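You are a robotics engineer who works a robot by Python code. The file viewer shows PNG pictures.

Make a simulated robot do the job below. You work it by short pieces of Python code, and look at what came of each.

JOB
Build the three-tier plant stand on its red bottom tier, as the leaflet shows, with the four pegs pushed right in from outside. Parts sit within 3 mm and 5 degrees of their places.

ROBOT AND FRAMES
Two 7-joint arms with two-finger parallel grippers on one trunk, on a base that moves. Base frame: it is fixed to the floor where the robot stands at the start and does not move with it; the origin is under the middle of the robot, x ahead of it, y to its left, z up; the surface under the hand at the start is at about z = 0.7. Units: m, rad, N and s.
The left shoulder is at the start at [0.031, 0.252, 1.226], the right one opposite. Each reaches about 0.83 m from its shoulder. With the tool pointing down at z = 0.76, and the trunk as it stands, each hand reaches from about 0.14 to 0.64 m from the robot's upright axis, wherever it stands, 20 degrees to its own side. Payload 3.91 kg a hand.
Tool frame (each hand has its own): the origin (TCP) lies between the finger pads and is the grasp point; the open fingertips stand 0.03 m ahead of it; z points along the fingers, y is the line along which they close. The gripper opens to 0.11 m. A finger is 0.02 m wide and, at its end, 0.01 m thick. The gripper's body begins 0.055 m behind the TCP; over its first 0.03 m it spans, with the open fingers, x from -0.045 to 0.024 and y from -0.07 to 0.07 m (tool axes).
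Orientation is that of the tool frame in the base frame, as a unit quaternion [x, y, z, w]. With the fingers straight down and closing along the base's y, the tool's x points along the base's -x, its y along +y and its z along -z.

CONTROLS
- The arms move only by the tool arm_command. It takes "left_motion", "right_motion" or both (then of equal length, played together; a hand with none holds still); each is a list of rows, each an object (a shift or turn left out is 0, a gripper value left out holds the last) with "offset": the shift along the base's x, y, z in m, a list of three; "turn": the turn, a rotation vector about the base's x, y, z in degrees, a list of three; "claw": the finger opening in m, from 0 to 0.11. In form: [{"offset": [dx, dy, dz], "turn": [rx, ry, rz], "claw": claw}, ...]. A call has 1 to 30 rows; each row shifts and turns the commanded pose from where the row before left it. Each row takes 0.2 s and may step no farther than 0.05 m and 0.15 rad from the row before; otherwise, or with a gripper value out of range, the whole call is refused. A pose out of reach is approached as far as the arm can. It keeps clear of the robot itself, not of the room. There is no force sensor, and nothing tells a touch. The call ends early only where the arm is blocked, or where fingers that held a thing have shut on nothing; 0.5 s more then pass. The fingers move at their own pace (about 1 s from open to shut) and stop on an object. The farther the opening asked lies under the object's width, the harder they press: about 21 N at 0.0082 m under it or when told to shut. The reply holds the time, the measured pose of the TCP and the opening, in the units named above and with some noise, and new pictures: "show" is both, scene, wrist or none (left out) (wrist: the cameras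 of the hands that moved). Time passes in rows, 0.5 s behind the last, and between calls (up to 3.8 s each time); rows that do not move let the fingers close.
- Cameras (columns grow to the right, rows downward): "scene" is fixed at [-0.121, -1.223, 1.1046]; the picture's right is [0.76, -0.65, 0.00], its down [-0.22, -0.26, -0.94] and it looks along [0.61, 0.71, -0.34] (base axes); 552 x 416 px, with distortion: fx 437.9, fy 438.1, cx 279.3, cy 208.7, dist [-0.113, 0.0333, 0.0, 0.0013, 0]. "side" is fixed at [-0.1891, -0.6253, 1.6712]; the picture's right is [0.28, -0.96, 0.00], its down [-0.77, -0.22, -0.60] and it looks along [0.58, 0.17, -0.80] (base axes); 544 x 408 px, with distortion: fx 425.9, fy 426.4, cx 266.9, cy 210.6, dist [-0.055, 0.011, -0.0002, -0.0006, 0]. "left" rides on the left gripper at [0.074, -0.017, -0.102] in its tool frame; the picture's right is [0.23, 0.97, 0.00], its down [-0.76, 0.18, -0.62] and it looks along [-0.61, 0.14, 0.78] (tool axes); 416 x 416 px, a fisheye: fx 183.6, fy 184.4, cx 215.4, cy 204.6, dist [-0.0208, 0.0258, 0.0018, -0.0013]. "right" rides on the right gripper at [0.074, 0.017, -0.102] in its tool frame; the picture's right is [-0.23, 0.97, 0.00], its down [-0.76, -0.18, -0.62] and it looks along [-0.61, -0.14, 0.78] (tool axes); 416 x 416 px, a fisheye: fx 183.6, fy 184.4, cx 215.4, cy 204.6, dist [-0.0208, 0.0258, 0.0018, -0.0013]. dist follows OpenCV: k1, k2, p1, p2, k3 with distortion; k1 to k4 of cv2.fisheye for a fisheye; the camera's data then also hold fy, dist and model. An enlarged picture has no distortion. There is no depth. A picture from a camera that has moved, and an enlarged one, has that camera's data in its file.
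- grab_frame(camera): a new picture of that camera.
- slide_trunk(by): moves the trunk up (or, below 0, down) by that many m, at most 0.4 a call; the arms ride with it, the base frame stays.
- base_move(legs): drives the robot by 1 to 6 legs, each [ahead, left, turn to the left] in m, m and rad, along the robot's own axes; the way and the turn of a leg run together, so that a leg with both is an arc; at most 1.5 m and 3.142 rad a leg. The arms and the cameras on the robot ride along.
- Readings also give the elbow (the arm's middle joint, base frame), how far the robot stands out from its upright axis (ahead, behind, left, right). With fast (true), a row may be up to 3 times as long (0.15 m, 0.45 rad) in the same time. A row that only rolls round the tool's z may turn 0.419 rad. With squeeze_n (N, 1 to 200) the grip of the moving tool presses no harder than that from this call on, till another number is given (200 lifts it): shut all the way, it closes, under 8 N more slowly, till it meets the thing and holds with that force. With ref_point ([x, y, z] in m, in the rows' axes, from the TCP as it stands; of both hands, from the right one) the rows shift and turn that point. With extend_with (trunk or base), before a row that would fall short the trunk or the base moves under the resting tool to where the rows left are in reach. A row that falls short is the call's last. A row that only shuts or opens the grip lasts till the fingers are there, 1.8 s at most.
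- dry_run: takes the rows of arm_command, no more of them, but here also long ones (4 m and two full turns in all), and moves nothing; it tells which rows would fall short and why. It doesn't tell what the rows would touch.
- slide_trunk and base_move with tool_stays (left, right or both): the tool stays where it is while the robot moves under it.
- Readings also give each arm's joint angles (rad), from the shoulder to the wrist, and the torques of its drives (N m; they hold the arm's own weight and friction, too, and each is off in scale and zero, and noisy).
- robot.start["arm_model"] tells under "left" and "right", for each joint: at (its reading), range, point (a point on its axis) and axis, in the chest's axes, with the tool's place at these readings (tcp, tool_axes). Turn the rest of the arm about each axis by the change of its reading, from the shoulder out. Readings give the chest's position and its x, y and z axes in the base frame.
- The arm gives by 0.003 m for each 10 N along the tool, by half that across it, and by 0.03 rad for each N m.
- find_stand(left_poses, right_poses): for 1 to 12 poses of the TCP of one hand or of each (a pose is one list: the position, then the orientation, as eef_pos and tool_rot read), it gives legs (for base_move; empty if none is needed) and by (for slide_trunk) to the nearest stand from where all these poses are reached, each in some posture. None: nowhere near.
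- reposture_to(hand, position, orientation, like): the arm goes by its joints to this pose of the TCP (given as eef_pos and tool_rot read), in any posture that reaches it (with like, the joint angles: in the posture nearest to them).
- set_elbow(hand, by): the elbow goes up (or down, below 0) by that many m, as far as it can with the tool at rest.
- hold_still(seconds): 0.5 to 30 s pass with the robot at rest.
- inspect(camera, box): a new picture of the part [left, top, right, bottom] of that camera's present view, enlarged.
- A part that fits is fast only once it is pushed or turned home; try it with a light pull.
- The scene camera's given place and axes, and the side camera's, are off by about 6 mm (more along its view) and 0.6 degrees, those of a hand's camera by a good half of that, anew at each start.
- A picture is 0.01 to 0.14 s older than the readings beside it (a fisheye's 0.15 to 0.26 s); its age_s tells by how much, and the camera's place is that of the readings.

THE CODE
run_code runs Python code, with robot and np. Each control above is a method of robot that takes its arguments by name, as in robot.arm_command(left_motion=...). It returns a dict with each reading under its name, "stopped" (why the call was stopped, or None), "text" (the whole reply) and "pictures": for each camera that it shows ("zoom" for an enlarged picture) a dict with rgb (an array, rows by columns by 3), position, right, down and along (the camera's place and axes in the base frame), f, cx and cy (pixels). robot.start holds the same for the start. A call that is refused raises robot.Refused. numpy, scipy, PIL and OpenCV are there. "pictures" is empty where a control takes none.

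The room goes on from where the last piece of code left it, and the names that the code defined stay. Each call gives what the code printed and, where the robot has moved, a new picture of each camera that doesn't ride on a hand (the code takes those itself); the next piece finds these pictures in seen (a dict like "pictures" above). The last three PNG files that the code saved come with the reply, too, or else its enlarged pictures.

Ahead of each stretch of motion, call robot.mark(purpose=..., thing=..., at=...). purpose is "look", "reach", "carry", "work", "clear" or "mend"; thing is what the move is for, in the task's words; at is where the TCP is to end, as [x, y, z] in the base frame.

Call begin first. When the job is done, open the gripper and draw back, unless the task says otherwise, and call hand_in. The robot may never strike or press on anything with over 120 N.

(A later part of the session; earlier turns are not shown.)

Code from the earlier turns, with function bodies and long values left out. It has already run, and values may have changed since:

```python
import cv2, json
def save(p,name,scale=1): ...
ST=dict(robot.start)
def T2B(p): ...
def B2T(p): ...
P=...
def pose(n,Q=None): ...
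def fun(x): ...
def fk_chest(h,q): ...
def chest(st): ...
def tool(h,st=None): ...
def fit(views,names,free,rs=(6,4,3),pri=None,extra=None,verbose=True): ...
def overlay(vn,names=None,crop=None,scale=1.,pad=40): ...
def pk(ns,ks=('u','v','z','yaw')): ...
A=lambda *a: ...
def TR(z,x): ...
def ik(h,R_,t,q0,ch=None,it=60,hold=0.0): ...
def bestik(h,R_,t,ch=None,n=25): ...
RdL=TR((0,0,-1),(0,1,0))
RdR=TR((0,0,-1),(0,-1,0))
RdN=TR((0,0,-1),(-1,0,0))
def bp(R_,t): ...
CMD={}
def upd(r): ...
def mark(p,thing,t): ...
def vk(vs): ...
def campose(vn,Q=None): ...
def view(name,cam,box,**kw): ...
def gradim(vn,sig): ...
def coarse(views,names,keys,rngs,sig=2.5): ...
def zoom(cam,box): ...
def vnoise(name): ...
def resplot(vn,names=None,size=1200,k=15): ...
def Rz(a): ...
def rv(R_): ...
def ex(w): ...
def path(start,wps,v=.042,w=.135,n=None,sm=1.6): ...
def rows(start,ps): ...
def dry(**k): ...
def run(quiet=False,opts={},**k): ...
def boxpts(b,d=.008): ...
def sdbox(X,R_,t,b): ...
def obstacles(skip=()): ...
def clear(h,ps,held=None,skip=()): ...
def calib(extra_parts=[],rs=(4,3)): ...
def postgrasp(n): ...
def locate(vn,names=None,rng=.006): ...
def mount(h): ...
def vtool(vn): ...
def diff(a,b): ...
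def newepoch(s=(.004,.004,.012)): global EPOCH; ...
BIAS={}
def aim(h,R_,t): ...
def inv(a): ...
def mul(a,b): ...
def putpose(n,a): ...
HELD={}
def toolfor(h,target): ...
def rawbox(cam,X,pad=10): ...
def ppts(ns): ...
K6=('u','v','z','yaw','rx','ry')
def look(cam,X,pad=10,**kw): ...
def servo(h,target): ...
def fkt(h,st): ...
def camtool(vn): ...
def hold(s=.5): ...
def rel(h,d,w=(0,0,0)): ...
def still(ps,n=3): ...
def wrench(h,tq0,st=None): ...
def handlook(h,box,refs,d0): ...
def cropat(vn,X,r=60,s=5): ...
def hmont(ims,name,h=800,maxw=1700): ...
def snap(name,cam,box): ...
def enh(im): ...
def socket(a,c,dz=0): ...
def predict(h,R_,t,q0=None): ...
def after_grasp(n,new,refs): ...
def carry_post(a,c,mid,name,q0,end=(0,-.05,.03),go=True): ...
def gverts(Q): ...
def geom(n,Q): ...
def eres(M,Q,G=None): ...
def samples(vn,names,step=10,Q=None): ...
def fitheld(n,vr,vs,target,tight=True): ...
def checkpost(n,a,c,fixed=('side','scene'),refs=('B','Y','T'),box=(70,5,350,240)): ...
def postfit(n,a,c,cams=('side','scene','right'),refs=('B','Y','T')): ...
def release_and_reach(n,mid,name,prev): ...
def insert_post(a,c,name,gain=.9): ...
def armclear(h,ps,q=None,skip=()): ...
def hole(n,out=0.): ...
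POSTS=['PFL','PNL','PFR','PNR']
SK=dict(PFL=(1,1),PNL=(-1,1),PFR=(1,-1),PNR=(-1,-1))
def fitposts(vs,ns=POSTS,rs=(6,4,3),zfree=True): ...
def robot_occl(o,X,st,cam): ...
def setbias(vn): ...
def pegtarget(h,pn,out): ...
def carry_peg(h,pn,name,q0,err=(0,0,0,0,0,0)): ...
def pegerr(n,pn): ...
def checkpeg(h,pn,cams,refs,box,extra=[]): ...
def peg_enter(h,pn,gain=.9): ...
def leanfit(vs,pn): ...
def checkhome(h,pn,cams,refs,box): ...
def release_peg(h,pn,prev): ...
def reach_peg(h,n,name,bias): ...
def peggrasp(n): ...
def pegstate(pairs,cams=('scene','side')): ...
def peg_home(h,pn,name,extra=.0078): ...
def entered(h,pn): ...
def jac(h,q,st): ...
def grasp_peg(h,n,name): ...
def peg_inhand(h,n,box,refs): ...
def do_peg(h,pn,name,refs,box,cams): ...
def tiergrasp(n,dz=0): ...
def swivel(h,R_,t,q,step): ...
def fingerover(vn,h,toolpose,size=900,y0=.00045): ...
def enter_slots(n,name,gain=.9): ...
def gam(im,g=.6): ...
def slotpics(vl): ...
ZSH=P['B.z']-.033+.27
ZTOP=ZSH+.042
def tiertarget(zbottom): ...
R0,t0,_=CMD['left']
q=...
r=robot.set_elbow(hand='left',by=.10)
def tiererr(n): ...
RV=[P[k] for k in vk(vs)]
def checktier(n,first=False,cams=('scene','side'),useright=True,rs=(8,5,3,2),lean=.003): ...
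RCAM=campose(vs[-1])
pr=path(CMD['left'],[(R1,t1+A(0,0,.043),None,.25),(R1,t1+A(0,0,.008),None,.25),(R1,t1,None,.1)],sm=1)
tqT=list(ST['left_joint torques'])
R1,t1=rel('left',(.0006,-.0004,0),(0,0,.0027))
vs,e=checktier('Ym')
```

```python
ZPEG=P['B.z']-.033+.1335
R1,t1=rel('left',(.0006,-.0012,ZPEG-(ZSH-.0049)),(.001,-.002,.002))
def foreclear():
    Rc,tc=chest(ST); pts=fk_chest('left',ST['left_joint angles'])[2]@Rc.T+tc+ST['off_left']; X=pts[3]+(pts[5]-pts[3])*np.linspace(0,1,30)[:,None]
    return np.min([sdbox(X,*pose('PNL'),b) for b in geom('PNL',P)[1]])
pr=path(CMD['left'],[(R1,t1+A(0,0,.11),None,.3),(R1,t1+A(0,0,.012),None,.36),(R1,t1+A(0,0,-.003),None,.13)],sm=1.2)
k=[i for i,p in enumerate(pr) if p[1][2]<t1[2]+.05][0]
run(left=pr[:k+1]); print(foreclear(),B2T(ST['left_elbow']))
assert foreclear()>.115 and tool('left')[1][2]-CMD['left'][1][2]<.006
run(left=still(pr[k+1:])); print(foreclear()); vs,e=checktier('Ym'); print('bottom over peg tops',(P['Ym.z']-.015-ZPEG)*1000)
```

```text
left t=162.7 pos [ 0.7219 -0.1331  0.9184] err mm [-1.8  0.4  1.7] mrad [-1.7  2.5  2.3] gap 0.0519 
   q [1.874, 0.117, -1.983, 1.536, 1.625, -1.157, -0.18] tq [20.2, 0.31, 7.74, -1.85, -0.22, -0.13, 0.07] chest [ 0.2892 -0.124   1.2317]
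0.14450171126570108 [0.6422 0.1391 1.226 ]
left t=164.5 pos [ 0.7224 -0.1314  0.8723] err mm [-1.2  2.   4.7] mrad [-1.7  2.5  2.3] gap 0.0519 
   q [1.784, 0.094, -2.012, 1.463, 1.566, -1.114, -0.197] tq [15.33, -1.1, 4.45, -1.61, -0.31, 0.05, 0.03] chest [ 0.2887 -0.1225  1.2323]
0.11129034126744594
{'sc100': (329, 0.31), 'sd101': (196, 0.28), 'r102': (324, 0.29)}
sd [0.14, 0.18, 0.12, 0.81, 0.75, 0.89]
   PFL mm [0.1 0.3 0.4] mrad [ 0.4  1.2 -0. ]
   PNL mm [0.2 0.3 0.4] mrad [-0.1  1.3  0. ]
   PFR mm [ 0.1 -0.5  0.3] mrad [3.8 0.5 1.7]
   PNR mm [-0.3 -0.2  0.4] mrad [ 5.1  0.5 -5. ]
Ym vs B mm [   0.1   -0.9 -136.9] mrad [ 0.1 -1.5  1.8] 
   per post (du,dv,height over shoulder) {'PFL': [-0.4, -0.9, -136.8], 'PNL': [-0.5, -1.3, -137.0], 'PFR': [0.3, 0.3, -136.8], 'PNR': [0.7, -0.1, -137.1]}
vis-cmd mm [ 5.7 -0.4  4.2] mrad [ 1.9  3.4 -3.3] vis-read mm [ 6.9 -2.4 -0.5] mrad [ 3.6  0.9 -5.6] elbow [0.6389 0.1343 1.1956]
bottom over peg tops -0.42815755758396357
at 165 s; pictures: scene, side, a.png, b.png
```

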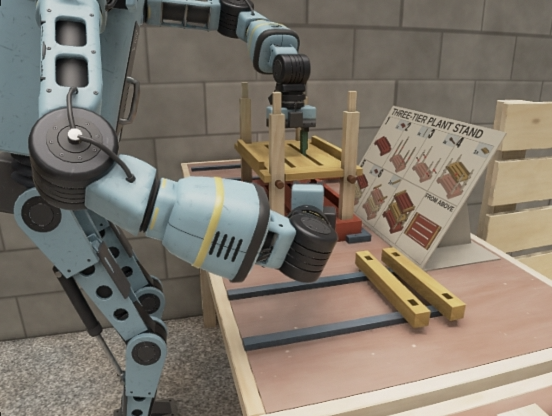

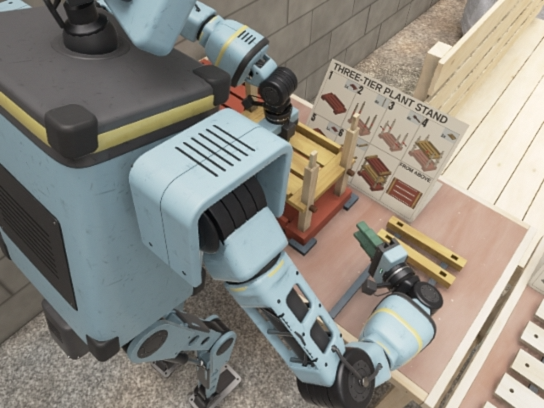

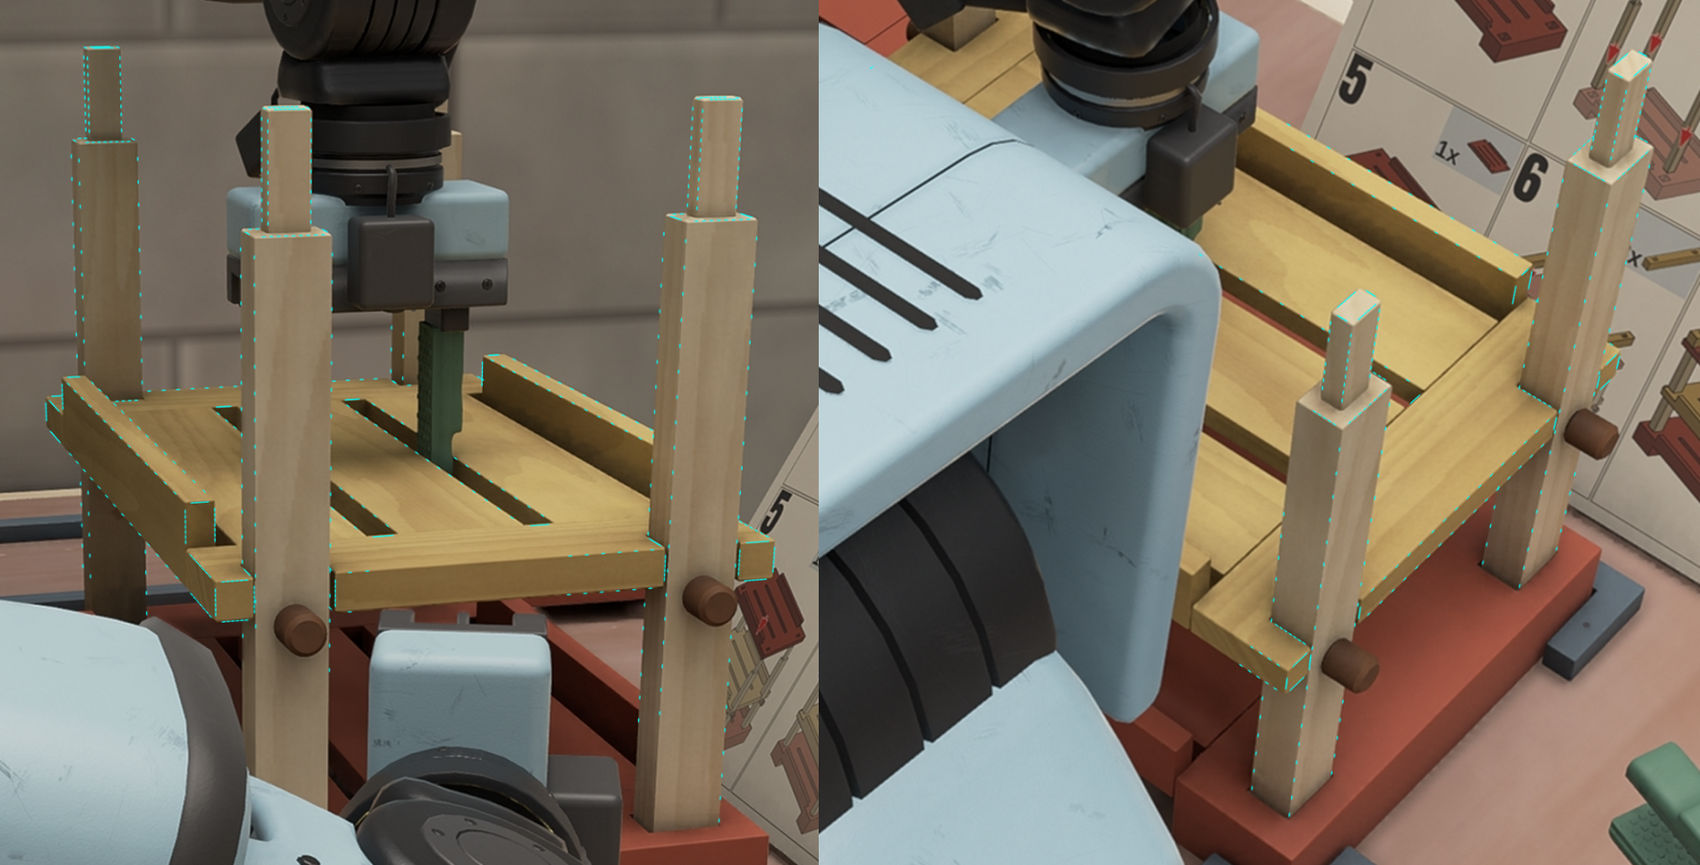

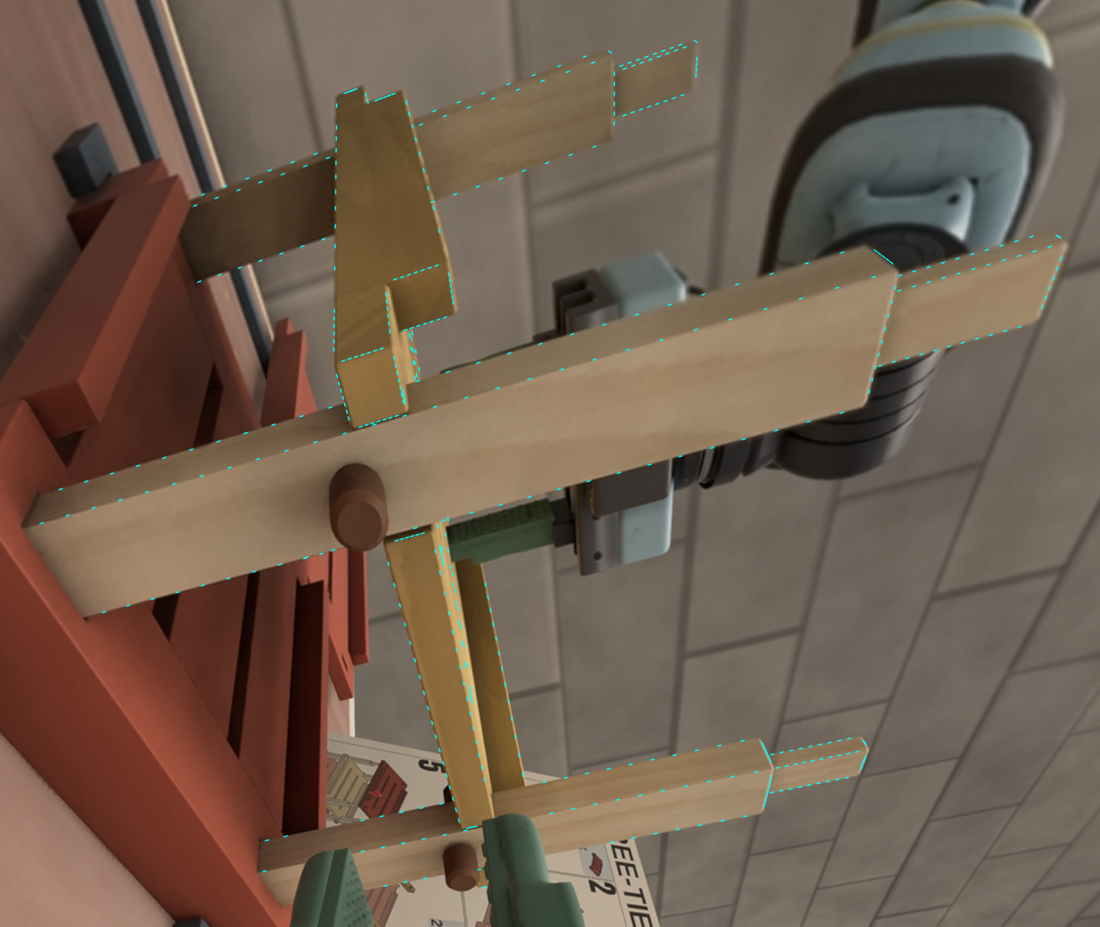

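```python
R1,t1=rel('left',(0,.0013,0)); t0=CMD['left'][1]
run(left=still([(R1,t0+A(0,.0003,.003),0.),(R1,t1+A(0,0,.0055),0.),(R1,t1+A(0,0,.0055),0.),(R1,t1+A(0,0,.003),0.),(R1,t1+A(0,0,.0005),0.)])); vs,e=checktier('Ym',lean=.006); print('bottom over peg tops',(P['Ym.z']-.015-ZPEG)*1000)
```

```text
left t=166.2 pos [ 0.7226 -0.1302  0.8732] err mm [-1.   1.9  5.1] mrad [-1.7  2.5  2.3] gap 0.0519 
   q [1.798, 0.094, -2.025, 1.471, 1.574, -1.105, -0.195] tq [15.92, -1.01, 4.69, -1.73, -0.36, -0.3, 0.12] chest [ 0.2893 -0.1229  1.2302]
{'sc103': (330, 0.29), 'sd104': (194, 0.29), 'r105': (329, 0.35)}
sd [0.14, 0.17, 0.11, 0.78, 0.73, 0.9]
   PFL mm [0.  0.3 0.4] mrad [ 0.3  0.6 -0. ]
   PNL mm [0.1 0.3 0.4] mrad [-1.2  0.2  0. ]
   PFR mm [ 0.1 -0.4  0.3] mrad [-0.6  0.2  1.7]
   PNR mm [-0.3 -0.   0.4] mrad [-0.3 -0.3 -5. ]
Ym vs B mm [  -0.2    0.2 -136.8] mrad [ 0.7 -1.2  1.5] 
   per post (du,dv,height over shoulder) {'PFL': [-0.6, 0.1, -136.6], 'PNL': [-0.6, -0.3, -136.8], 'PFR': [-0.1, 0.6, -136.8], 'PNR': [0.4, 0.1, -137.0]}
vis-cmd mm [ 5.4 -0.5  3.9] mrad [ 2.5  3.7 -3.7] vis-read mm [ 6.4 -2.5 -1.2] mrad [ 4.1  1.2 -6. ] elbow [0.6409 0.135  1.1992]
bottom over peg tops -0.28633851881898487
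at 166 s; pictures: scene, side, a.png, b.png
```

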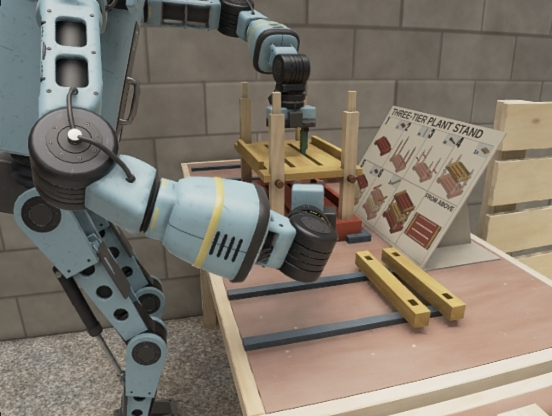

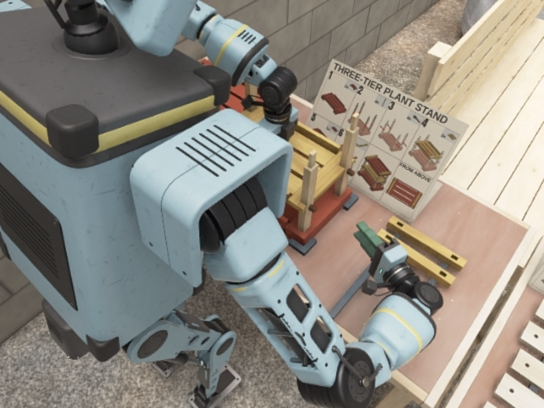

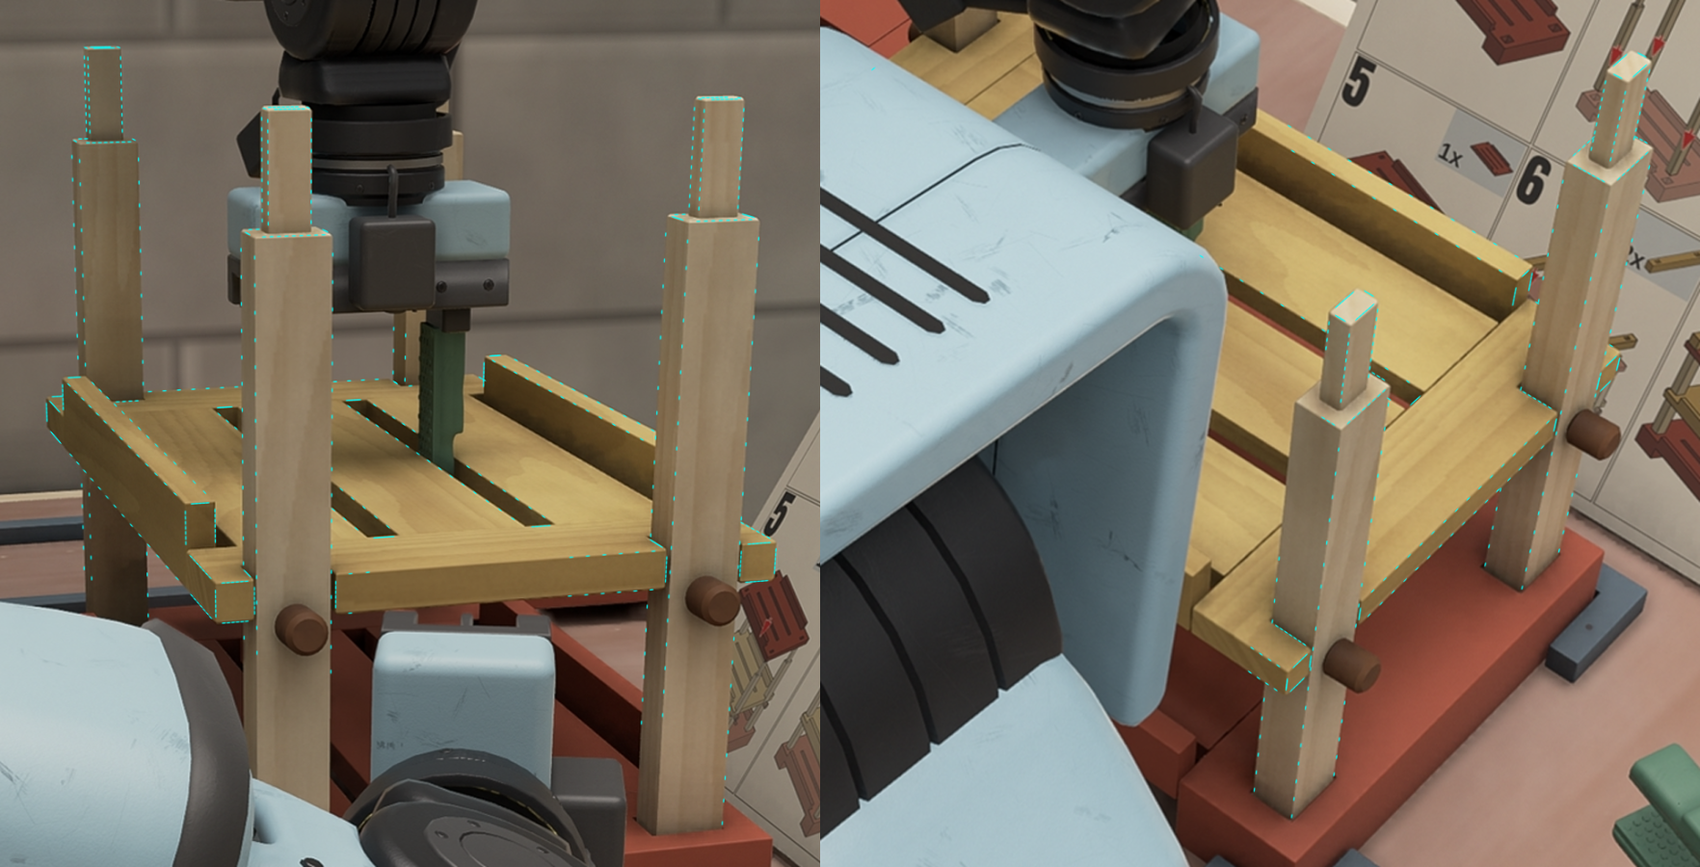

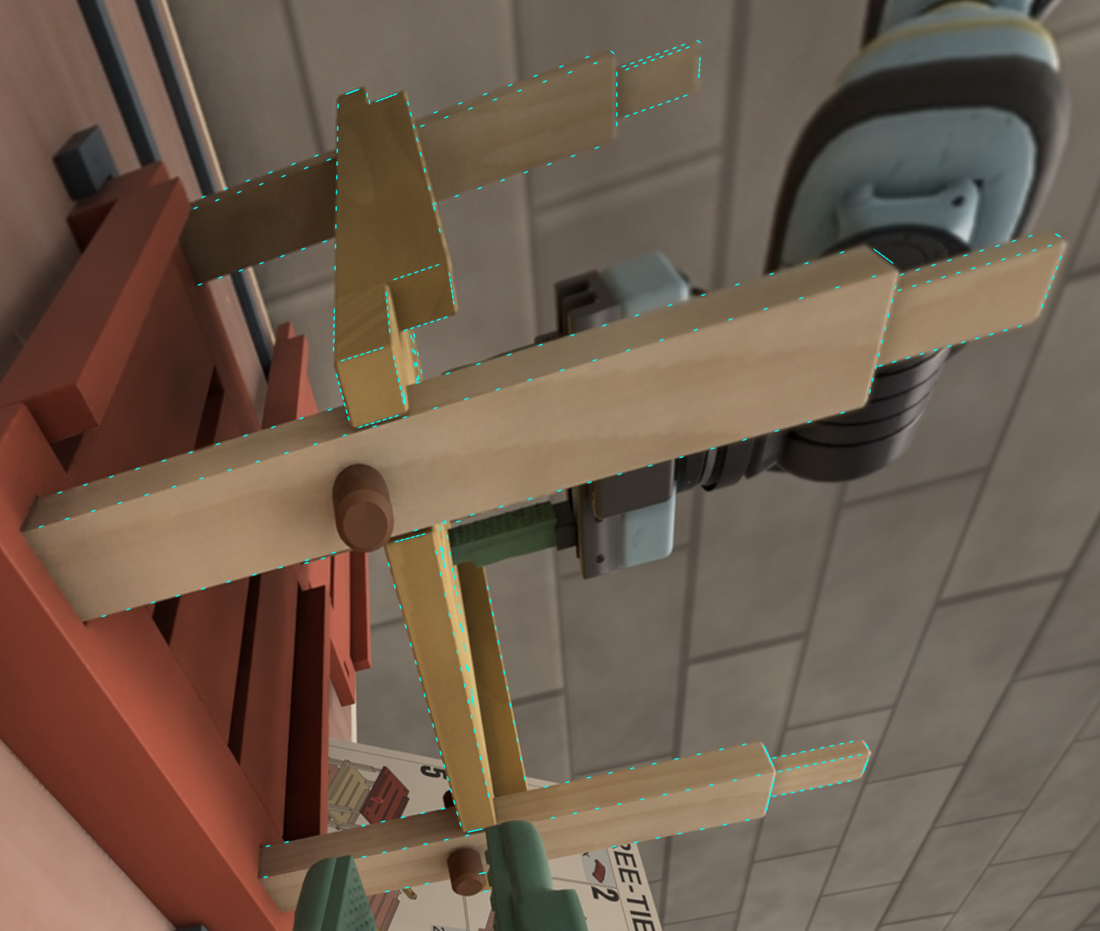

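```python
import inspect as _i
RgT,tgT=tiergrasp('T',-.008); print(tgT, P['T.yaw'], chest(ST))
tT=tgT-A(.010,0,0)
Rb=pose('B')[0]; tabove=A(P['B.u'],P['B.v'],ZTOP+.02+.017)-A(.006,-.002,0)
print(robot.find_stand(left_poses=[bp(RgT,tT),bp(RgT,tT+A(0,0,.05)),bp(RdL,tabove)])['text'])
Rc,tc=chest(ST)
for dz in (0,-.04,-.08,-.12,-.16):
    ch=(Rc,tc+A(0,0,dz)); 
    out=[]
    for nm,h,R_,t in [('T',"left",RgT,tT),('T+5','left',RgT,tT+A(0,0,.05)),('above','left',RdL,tabove)]:
        b=bestik(h,R_,t,ch,n=12); out.append((nm,round(b[0],3),b[1].round(2).tolist()))
    print(dz,out)
for du in (.03,.05,.08,.1):
    ch=(Rc,tc+A(du,0,0)); out=[]
    for nm,h,R_,t in [('T',"left",RgT,tT),('T+5','left',RgT,tT+A(0,0,.05)),('above','left',RdL,tabove)]:
        b=bestik(h,R_,t,ch,n=12); out.append((nm,round(b[0],3),b[1].round(2).tolist()))
    print('du',du,out)
print(ST['stands out'])
```

```text
[0.9153 0.2939 0.7286] -0.030102816272917228 (array([[ 0.9644, -0.0051,  0.2642],
       [ 0.0048,  1.    ,  0.0013],
       [-0.2642,  0.    ,  0.9645]]), array([ 0.2893, -0.1229,  1.2302]))
legs: [[0.075, 0.0, 0.0]]
by: -0.2
0 [('T', np.float64(-0.05), [1.18, 0.34, -0.61, 0.43, 0.66, -1.26, -1.71]), ('T+5', np.float64(-0.028), [1.22, 0.23, 0.09, 0.43, 0.06, -1.38, -1.86]), ('above', np.float64(0.411), [1.89, 0.19, -1.55, 1.58, 1.62, -1.6, -0.18])]
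-0.04 [('T', np.float64(-0.032), [1.2, 0.22, 0.11, 0.43, 0.05, -1.37, -1.87]), ('T+5', np.float64(-0.015), [1.38, 0.47, -1.15, 0.52, 1.19, -1.3, -1.6]), ('above', np.float64(0.38), [1.97, 0.19, -1.54, 1.57, 1.7, -1.63, -0.19])]
-0.08 [('T', np.float64(-0.018), [1.26, 0.24, 0.04, 0.43, 0.1, -1.43, -1.85]), ('T+5', np.float64(-0.002), [1.62, 0.31, -2.45, 0.19, 2.49, -1.21, -1.81]), ('above', np.float64(0.349), [2.05, 0.18, -1.53, 1.53, 1.78, -1.66, -0.21])]
-0.12 [('T', np.float64(-0.004), [1.4, 0.26, -0.02, 0.26, 0.13, -1.41, -1.85]), ('T+5', np.float64(0.464), [1.55, 0.49, -1.29, 0.5, 1.33, -1.41, -1.61]), ('above', np.float64(0.316), [2.14, 0.17, -1.52, 1.48, 1.86, -1.69, -0.24])]
-0.16 [('T', np.float64(0.415), [1.5, 0.45, -1.1, 0.45, 1.16, -1.43, -1.65]), ('T+5', np.float64(0.517), [1.59, 0.55, -1.29, 0.62, 1.33, -1.49, -1.55]), ('above', np.float64(0.28), [2.23, 0.15, -1.53, 1.41, 1.94, -1.73, -0.27])]
du 0.03 [('T', np.float64(-0.024), [1.13, 0.21, 0.19, 0.43, -0.0, -1.3, -1.89]), ('T+5', np.float64(-0.001), [1.49, 0.31, -2.45, 0.19, 2.51, -1.08, -1.82]), ('above', np.float64(0.329), [1.81, 0.21, -1.46, 1.7, 1.56, -1.68, -0.08])]
du 0.05 [('T', np.float64(-0.006), [1.18, 0.23, 0.19, 0.3, -0.01, -1.22, -1.9]), ('T+5', np.float64(0.597), [1.27, 0.54, -1.12, 0.63, 1.17, -1.26, -1.56]), ('above', np.float64(0.276), [1.76, 0.21, -1.41, 1.78, 1.52, -1.73, -0.02])]
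du 0.08 [('T', np.float64(0.638), [1.17, 0.56, -1.13, 0.67, 1.18, -1.17, -1.54]), ('T+5', np.float64(0.798), [1.27, 0.7, -1.32, 0.91, 1.31, -1.21, -1.4]), ('above', np.float64(0.196), [1.68, 0.2, -1.34, 1.88, 1.48, -1.81, 0.07])]
du 0.1 [('T', np.float64(0.819), [1.12, 0.65, -1.15, 0.85, 1.17, -1.17, -1.44]), ('T+5', np.float64(0.802), [1.24, 0.77, -1.33, 1.05, 1.29, -1.2, -1.33]), ('above', np.float64(0.173), [1.66, 0.19, -1.32, 1.94, 1.48, -1.83, 0.14])]
[0.501, 0.28, 0.327, 0.573]
at 166 s; pictures: scene, side
```

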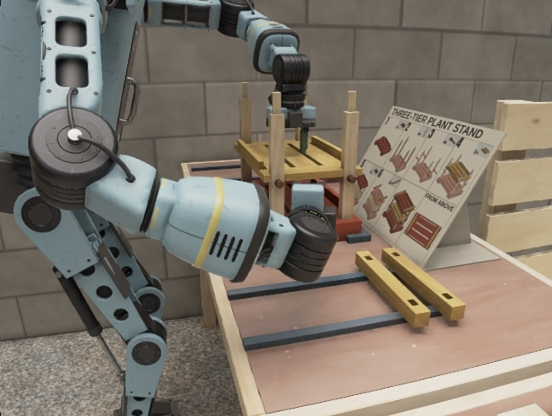

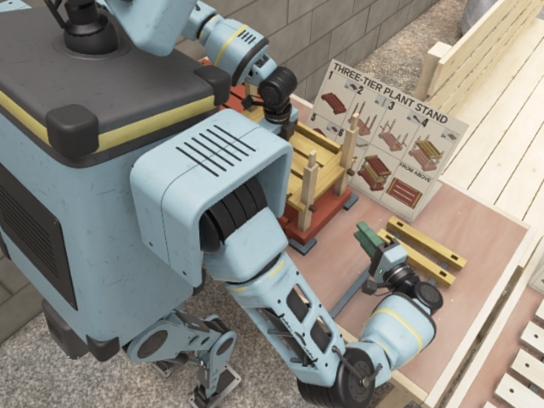

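```python
z=robot.inspect(camera='scene',box=[0,100,300,416])['pictures']['zoom']
def pj(z,X):
    d=np.array([T2B(x) for x in X])-z['position']; return np.c_[z['cx']+z['f']*(d@z['right'])/(d@z['along']),z['cy']+z['f']*(d@z['down'])/(d@z['along'])]
im=z['rgb'].copy()
for u,col in[(.277,(255,0,0)),(.35,(0,255,0)),(.40,(0,0,255)),(.485,(255,255,0))]:
    X=[A(u,-.25,zz) for zz in np.arange(.2,1.21,.1)]; uv=pj(z,X)
    for p,zz in zip(uv,np.arange(.2,1.21,.1)):
        cv2.circle(im,tuple(p.astype(int)),3,col,-1); cv2.putText(im,'%.1f'%zz,tuple(p.astype(int)+[4,4]),0,.4,col)
save(im,'a.png'); print(im.shape, B2T(A(*ST['robot x, y, heading'][:2],0)))
```

```text
(417, 552, 3) [ 0.2774 -0.1233  0.    ]
at 166 s; pictures: a.png
```

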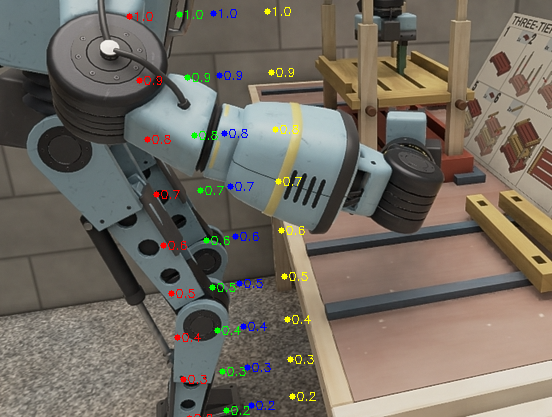

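```python
print(dry(left=[(RdL,A(.7226,-.13,1.07),.053),(RgT,A(.8,.29,1.0),.053),(RgT,tT+A(0,0,.2),.053),(RgT,tT,.053)]))
for n in('R1','R2'): print(n,pose(n)[1],P[n+'.yaw'])
for nm,R_ in(('RdL',RdL),('RdR',RdR)):
    print(nm,robot.find_stand(right_poses=[bp(R_,A(.829,-.567,.745))])['text'])
print(robot.find_stand(left_poses=[bp(RgT,tT)])['text'])
for dz in (0,-.1,-.18):
    ch=(Rc,tc+A(0,0,dz)); print(dz)
    for nm,R_,t in [('R1 L',RdL,A(.769,-.566,.745)),('R2 L',RdL,A(.829,-.567,.745)),('R1 R',RdR,A(.769,-.566,.745)),('R2 R',RdR,A(.829,-.567,.745)),('left end',RdN,A(.72,.031,1.06)),('right end',RdN,A(.725,-.299,1.06))]:
        b=bestik('right',R_,t,ch,n=12); print('  ',nm,round(b[0],3),b[1].round(2).tolist(),b[2].round(2))
```

```text
left hand would fall short: row 4 (row 4: the arm is stretched; short by 0.132 m and 0.0 rad; the last pose is in reach with the trunk moved by -0.15 m; with extend_with the robot looks for a place from which the rows are in reach)
R1 [ 0.7694 -0.5654  0.7371] 1.5411006863333954
R2 [ 0.8295 -0.5661  0.7371] 1.5758714510217495
RdL legs: []
by: -0.2
RdR legs: []
by: -0.2
legs: [[0.075, 0.0, 0.0]]
by: -0.2
0
   R1 L 0.86 [1.1, 0.85, -1.23, 1.11, 1.25, -1.15, 1.82] [ 0.49 -0.61  1.07]
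   R2 L 0.626 [1.21, 0.62, -1.21, 0.66, 1.28, -1.16, 1.59] [ 0.55 -0.54  1.07]
   R1 R 0.896 [1.15, 0.86, -1.33, 1.11, 1.3, -1.11, -1.31] [ 0.5  -0.61  1.08]
   R2 R 0.625 [1.18, 0.61, -1.11, 0.66, 1.2, -1.19, -1.56] [ 0.55 -0.54  1.06]
   left end 0.148 [1.81, -0.25, -1.45, 1.1, 1.49, -1.67, 1.35] [ 0.62 -0.26  1.22]
   right end 0.157 [1.59, 0.68, -1.18, 1.9, 1.46, -1.85, 1.17] [ 0.58 -0.56  1.17]
-0.1
   R1 L 0.671 [1.21, 1.01, -1.2, 1.38, 1.28, -1.34, 1.92] [ 0.48 -0.64  1.01]
   R2 L 0.646 [1.3, 0.81, -1.2, 1.04, 1.28, -1.36, 1.77] [ 0.53 -0.6   1.01]
   R1 R 0.703 [1.26, 1.02, -1.29, 1.38, 1.32, -1.3, -1.21] [ 0.48 -0.64  1.02]
   R2 R 0.678 [1.35, 0.82, -1.29, 1.04, 1.33, -1.33, -1.37] [ 0.53 -0.6   1.02]
   left end 0.123 [2.05, -0.28, -1.44, 1.0, 1.71, -1.74, 1.31] [ 0.61 -0.25  1.19]
   right end 0.176 [1.96, 0.68, -1.35, 1.82, 1.74, -1.83, 1.18] [ 0.58 -0.56  1.17]
-0.18
   R1 L 0.512 [1.32, 1.08, -1.16, 1.5, 1.34, -1.5, 1.96] [ 0.47 -0.65  0.96]
   R2 L 0.489 [1.41, 0.89, -1.17, 1.19, 1.31, -1.52, 1.82] [ 0.53 -0.62  0.96]
   R1 R 0.54 [1.37, 1.09, -1.24, 1.5, 1.37, -1.47, -1.18] [ 0.48 -0.66  0.97]
   R2 R 0.521 [1.45, 0.9, -1.26, 1.19, 1.35, -1.49, -1.31] [ 0.53 -0.62  0.97]
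   left end 0.066 [2.26, -0.34, -1.49, 0.81, 1.9, -1.8, 1.2] [ 0.59 -0.24  1.17]
   right end 0.075 [2.13, 0.63, -1.34, 1.69, 1.87, -1.93, 1.15] [ 0.58 -0.55  1.13]
at 166 s; pictures: scene, side
```

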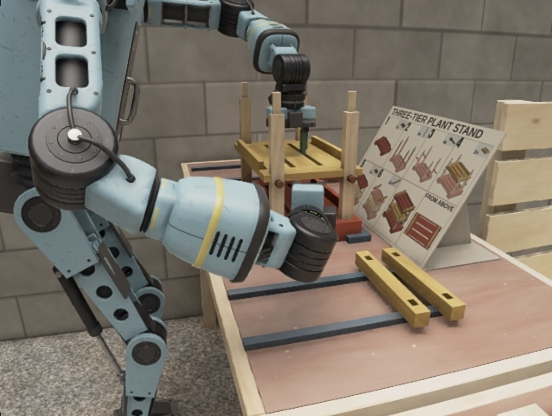

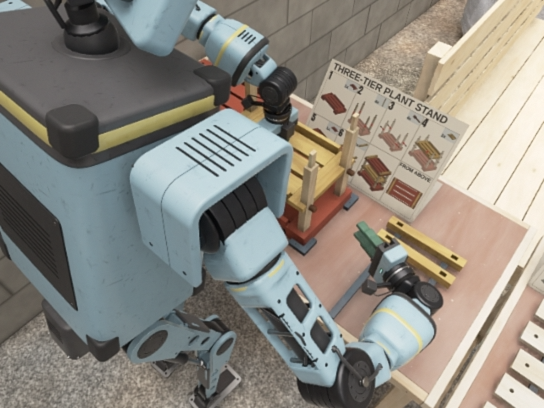

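```python
R0,t0,_=CMD['left']; print(t0, tool('left')[1])
mark('clear','yellow tier',A(t0[0],t0[1],1.08))
tq=list(ST['left_joint torques'])
r=run(left=[(R0,t0,.053)])
print(wrench('left',tq))
```

```text
[ 0.7236 -0.1322  0.8681] [ 0.7226 -0.1302  0.8732]
left t=167.3 pos [ 0.7219 -0.1302  0.87  ] err mm [-1.8  1.9  1.9] mrad [-0.6  4.2  1.3] gap 0.0527 
   q [1.791, 0.093, -2.026, 1.468, 1.571, -1.103, -0.195] tq [17.04, -0.28, 5.74, -1.32, -0.27, -0.06, 0.05] chest [ 0.2896 -0.1229  1.2302]
(array([-2. ,  3.1,  4.1]), array([-0.85, -0.29, -0.07]))
at 167 s; pictures: scene, side
```

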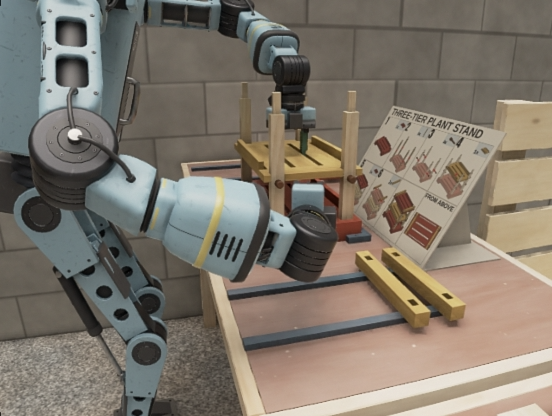

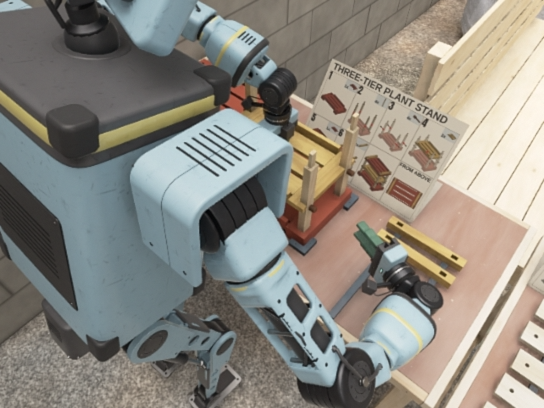

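```python
HELD.pop('left',None)
R0,t0,g=CMD['left']
r=run(left=path(CMD['left'],[(None,t0+A(-.0005,.001,.012),None,.12),(None,t0+A(-.0005,.001,.034),None,.2)],sm=.8))
vs=[look(c,ppts(['Ym']+POSTS),10) for c in('scene','side')]
old=pose('Ym'); fit(vs,['Ym'],pk(['Ym'],K6),rs=(8,5,3,2)); print(diff(pose('Ym'),old)); tiererr('Ym')
hmont([overlay(v,['Ym'],crop=True,scale=1000) for v in vs[:2]],'a.png',900); print(foreclear())
```

```text
left t=168.9 pos [ 0.7225 -0.1305  0.9042] err mm [-0.6  0.7  2.1] mrad [-0.6  4.2  2.3] gap 0.0527 
   q [1.847, 0.122, -1.984, 1.522, 1.6, -1.154, -0.188] tq [17.46, -0.5, 5.99, -1.65, -0.16, -0.25, -0.02] chest [ 0.2896 -0.1229  1.2302]
{'sc106': (134, 0.19), 'sd107': (61, 0.15)}
mm [-0.2 -0.4  0.1] mrad [-1.1  0.5 -0.6]
Ym vs B mm [  -0.4   -0.2 -136.6] mrad [-0.5 -0.7  0.9] 
   per post (du,dv,height over shoulder) {'PFL': [-0.7, -0.4, -136.7], 'PNL': [-0.7, -0.7, -136.8], 'PFR': [-0.4, 0.2, -136.5], 'PNR': [0.1, -0.3, -136.6]}
0.13266833477213072
at 169 s; pictures: scene, side, a.png
```

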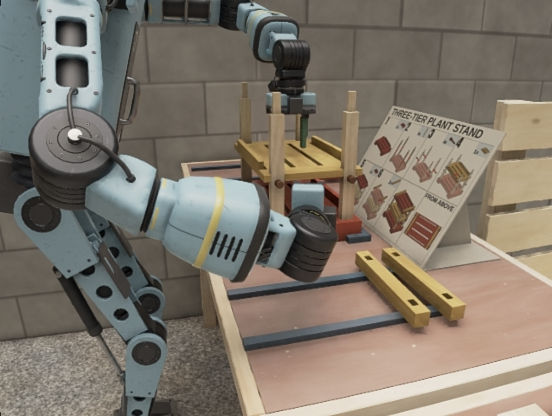

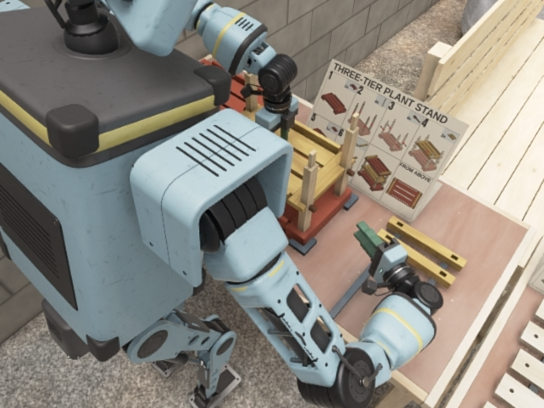

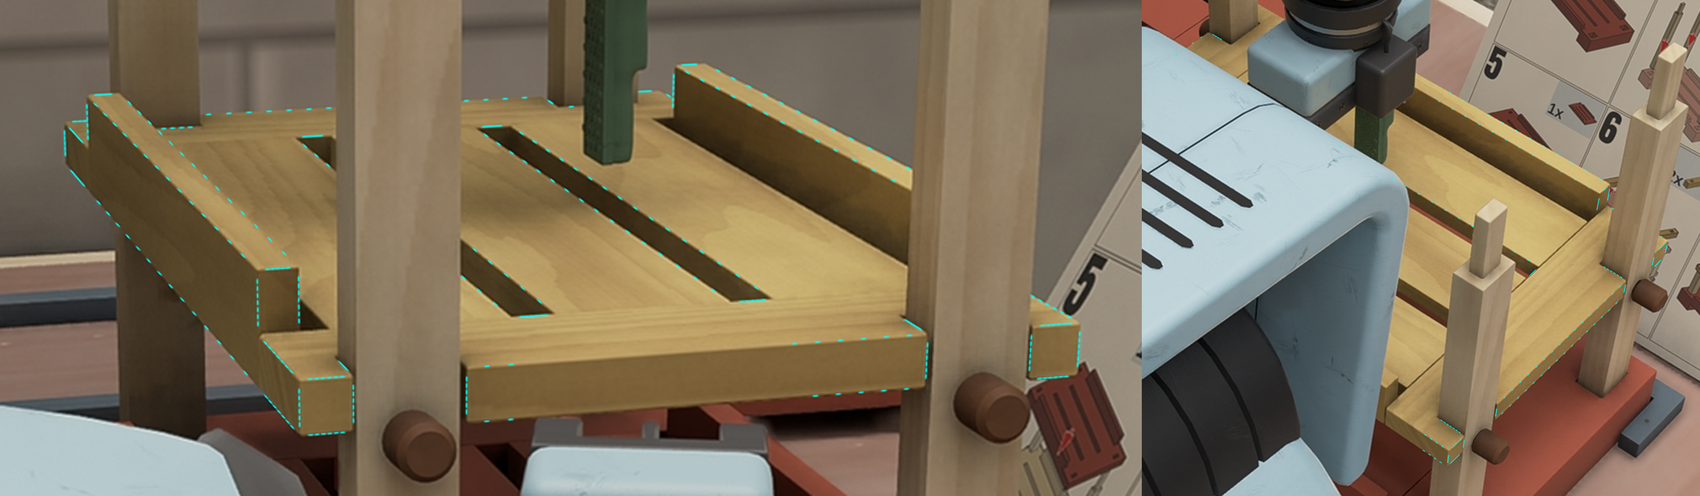

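```python
R0,t0,g=CMD['left']
ps=path(CMD['left'],[(None,A(t0[0],t0[1]+.01,1.085),None),(RgT,A(.80,.13,1.085),None),(RgT,A(.905,.294,1.02),None)])
print(clear('left',ps)); q=armclear('left',ps); print(dry(left=ps))
for dz in(-.1,-.22):
    ch=(Rc,tc+A(0,0,dz)); qq,e,pts=ik('right',*CMD['right'][:2],ST['right_joint angles'],ch); print('right',qq.round(2),e,pts[3].round(3),pts[5].round(3))
ch=(Rc,tc+A(0,0,-.22)); qq,e,pts=ik('left',RgT,tT,q,ch); print('left at T',qq.round(2),e,pts[3].round(3))
```

```text
fing-Ym 24@0 /18 rows
  q end [ 1.92  0.6  -1.87  0.72  1.8  -1.45 -1.5 ] min [ 1.86  0.12 -1.97  0.72  1.61 -1.48 -1.5 ] max [ 2.14  0.74 -1.79  1.68  1.85 -1.17 -0.19] elbow [0.6  0.29 1.24] 
every row is in reach
right [ 0.01  0.92  0.01  1.68  2.55 -1.14 -0.18] 5.722150288108192e-06 [ 0.29  -0.641  0.923] [ 0.59  -0.639  0.852]
right [-0.12  1.1   0.27  1.93  2.67 -1.02  0.03] 1.4960196813996716e-05 [ 0.284 -0.676  0.862] [ 0.59  -0.639  0.852]
left at T [ 1.79  0.56 -1.87  0.64  1.81 -1.34 -1.54] 1.623970743098888e-05 [0.603 0.282 0.981]
at 169 s; pictures: scene, side
```

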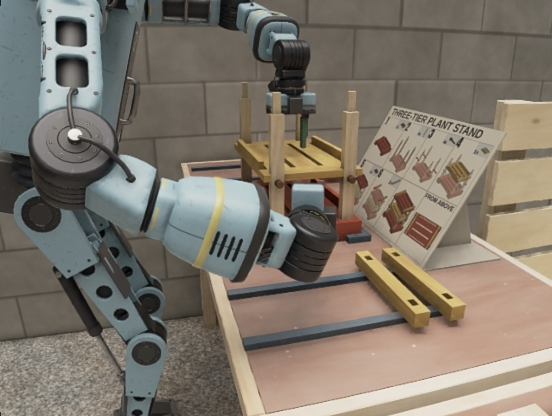

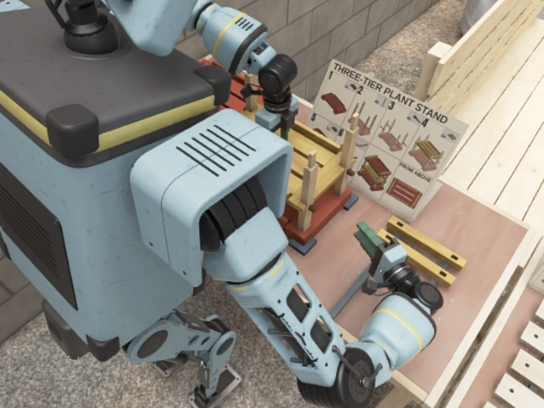

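```python
mark('reach','red top tier',tT)
r=run(left=ps)
print('elbow',B2T(ST['left_elbow']))
def trunk(by,stays=None):
    b={h:tool(h) for h in CMD}; k=dict(tool_stays=stays) if stays else {}
    r=robot.slide_trunk(by=by,**k); upd(r)
    for h in CMD:
        a=tool(h); print(h,diff(a,b[h]),a[1],ST[h+'_joint angles'],ST[h+'_finger_gap'])
        if stays not in(h,'both'): CMD[h]=(a[0]@b[h][0].T@CMD[h][0],CMD[h][1]+a[1]-b[h][1],CMD[h][2])
    print(ST['time_s'],chest(ST),ST['trunk travel left (down, up)'],ST['robot x, y, heading']); return r
r=trunk(-.22,'right'); print(r['text'][:300])
```

```text
left t=173.7 pos [0.9033 0.295  1.0189] err mm [-1.7  1.  -1.1] mrad [-2.2 -3.3  4.7] gap 0.0527 
   q [1.908, 0.614, -1.84, 0.747, 1.778, -1.454, -1.487] tq [19.66, -1.46, 3.97, -2.95, -0.24, -0.2, 0.02] chest [ 0.2896 -0.1229  1.2303]
elbow [0.5953 0.2986 1.2399]
left mm [  -0.3    1.4 -217.2] mrad [0. 0. 0.] [0.903  0.2964 0.8017] [1.836, 0.789, -0.932, 1.19, 1.189, -1.812, -1.326] 0.0527
right mm [ 0.6 -0.1  1.3] mrad [0. 0. 0.] [ 0.6553 -0.4604  0.8506] [-0.115, 1.042, 0.567, 2.08, 2.69, -1.03, -0.003] 0.0266
177.5 (array([[ 0.8118, -0.0051,  0.584 ],
       [ 0.004 ,  1.    ,  0.003 ],
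       [-0.584 , -0.0001,  0.8118]]), array([ 0.3496, -0.1239,  1.011 ])) [-0.259, 0.255] [0.1985, -0.2297, -0.43]
time_s: 177.5
left_eef_pos: [0.9432, -0.1163, 0.8017]
left_tool_rot: [0.851, 0.525, 0.0, 0.002]
left_finger_gap: 0.0527
left_joint angles: [1.836, 0.789, -0.932, 1.19, 1.189, -1.812, -1.326]
left_joint torques: [16.97, 2.59, 5.44, 1.1, -0.34, -0.22, -0.02]
left_elbow: [0.6957, 0.0581, 0.9262]
right_
at 177 s; pictures: scene, side
```

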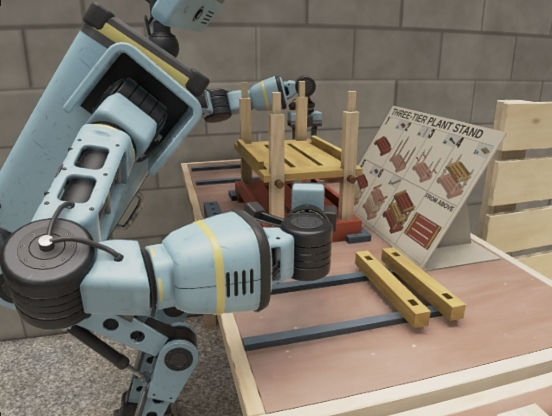

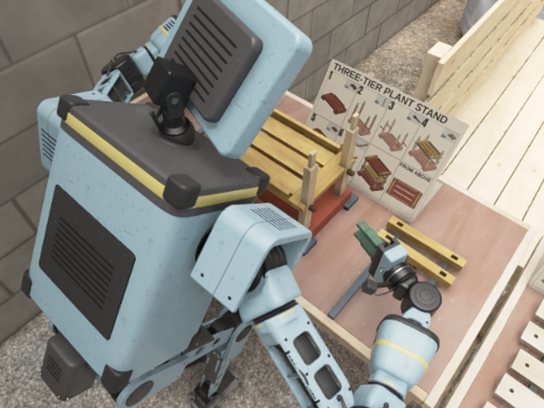

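```python
pr=predict('left',*tool('left'))
vl=handlook('left',[60,30,350,290],['T'],pr[:3]); print('to grasp',diff(vtool(vl),tiergrasp('T')))
save(overlay(vl,['T'],crop=True,scale=1300),'a.png')
```

```text
predicted vis-read [10.6 -1.  -1.8 -1.8  1.7 -7. ] q [ 1.84  0.79 -0.93  1.19  1.19 -1.81 -1.33] rms 0.72
{'l108': (141, 0.44)}
l108.0=11.8(0.3), l108.1=-2.0(0.3), l108.2=0.6(0.1), l108.3=2.2(1.0), l108.4=4.5(1.5), l108.5=-7.0(0.5)
vis-read mm [11.2 -2.7 -0.2] mrad [ 2.6  6.  -5.7] vis-cmd mm [ 9.5 -1.8 -1.3] mrad [ 0.4  2.7 -1. ]
to grasp mm [-1.2 -0.3 64.9] mrad [ 0.4  2.7 -1. ]
at 177 s; pictures: a.png
```

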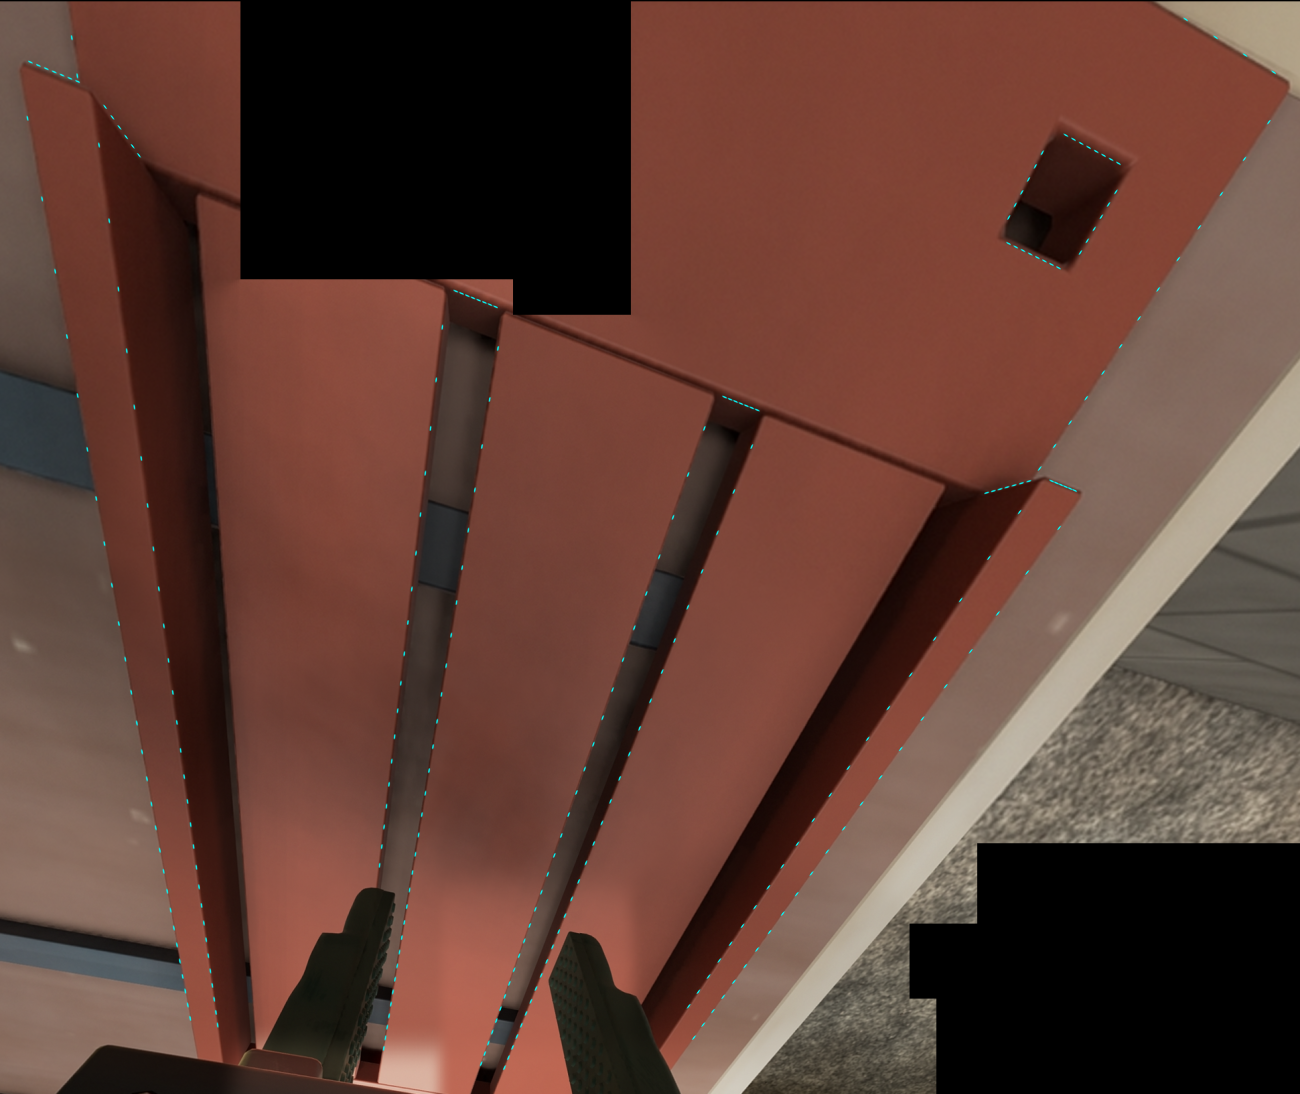

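```python
setbias(vl)
Rc_,tc_=aim('left',*tiergrasp('T',.026)); tc_[0]-=.0003
r=run(left=still(path(CMD['left'],[(Rc_,tc_,None,.4)],sm=1),2))
vl=handlook('left',[60,30,350,270],['T'],ST['off_left']); print('to grasp',diff(vtool(vl),tiergrasp('T')))
save(fingerover(vl,'left',vtool(vl),900),'a.png'); print({k:round(P[k],5) for k in P if k.startswith('T.') or k.startswith('t') or k.startswith('sl')})
```

```text
left t=178.7 pos [0.904  0.2967 0.7614] err mm [-1.5  1.  -2.5] mrad [-0.7  1.   3.7] gap 0.0527 
   q [1.77, 0.78, -0.939, 1.171, 1.168, -1.735, -1.339] tq [17.1, 4.09, 5.18, 2.03, -0.24, -0.1, 0.07] chest [ 0.3496 -0.1239  1.0111]
{'l109': (114, 0.33)}
l109.0=12.2(0.2), l109.1=-2.3(0.2), l109.2=0.7(0.1), l109.3=2.0(0.9), l109.4=-2.6(0.9), l109.5=-6.5(0.6)
vis-read mm [11.3 -3.4 -0.4] mrad [-0.8 -0.7 -5.1] vis-cmd mm [ 9.7 -2.4 -2.9] mrad [-1.5  0.3 -1.4]
to grasp mm [-0.  -0.7 24.4] mrad [-1.9 -2.4 -0.4]
{'tl': 0.04188, 'ta': 0.00768, 'tb': 0.00425, 'th': 0.01497, 'thT': 0.016, 'T.u': 0.91532, 'T.v': 0.29393, 'T.z': 0.72658, 'T.yaw': -0.0301, 'T.rx': 0, 'T.ry': 0}
at 179 s; pictures: scene, side, a.png
```

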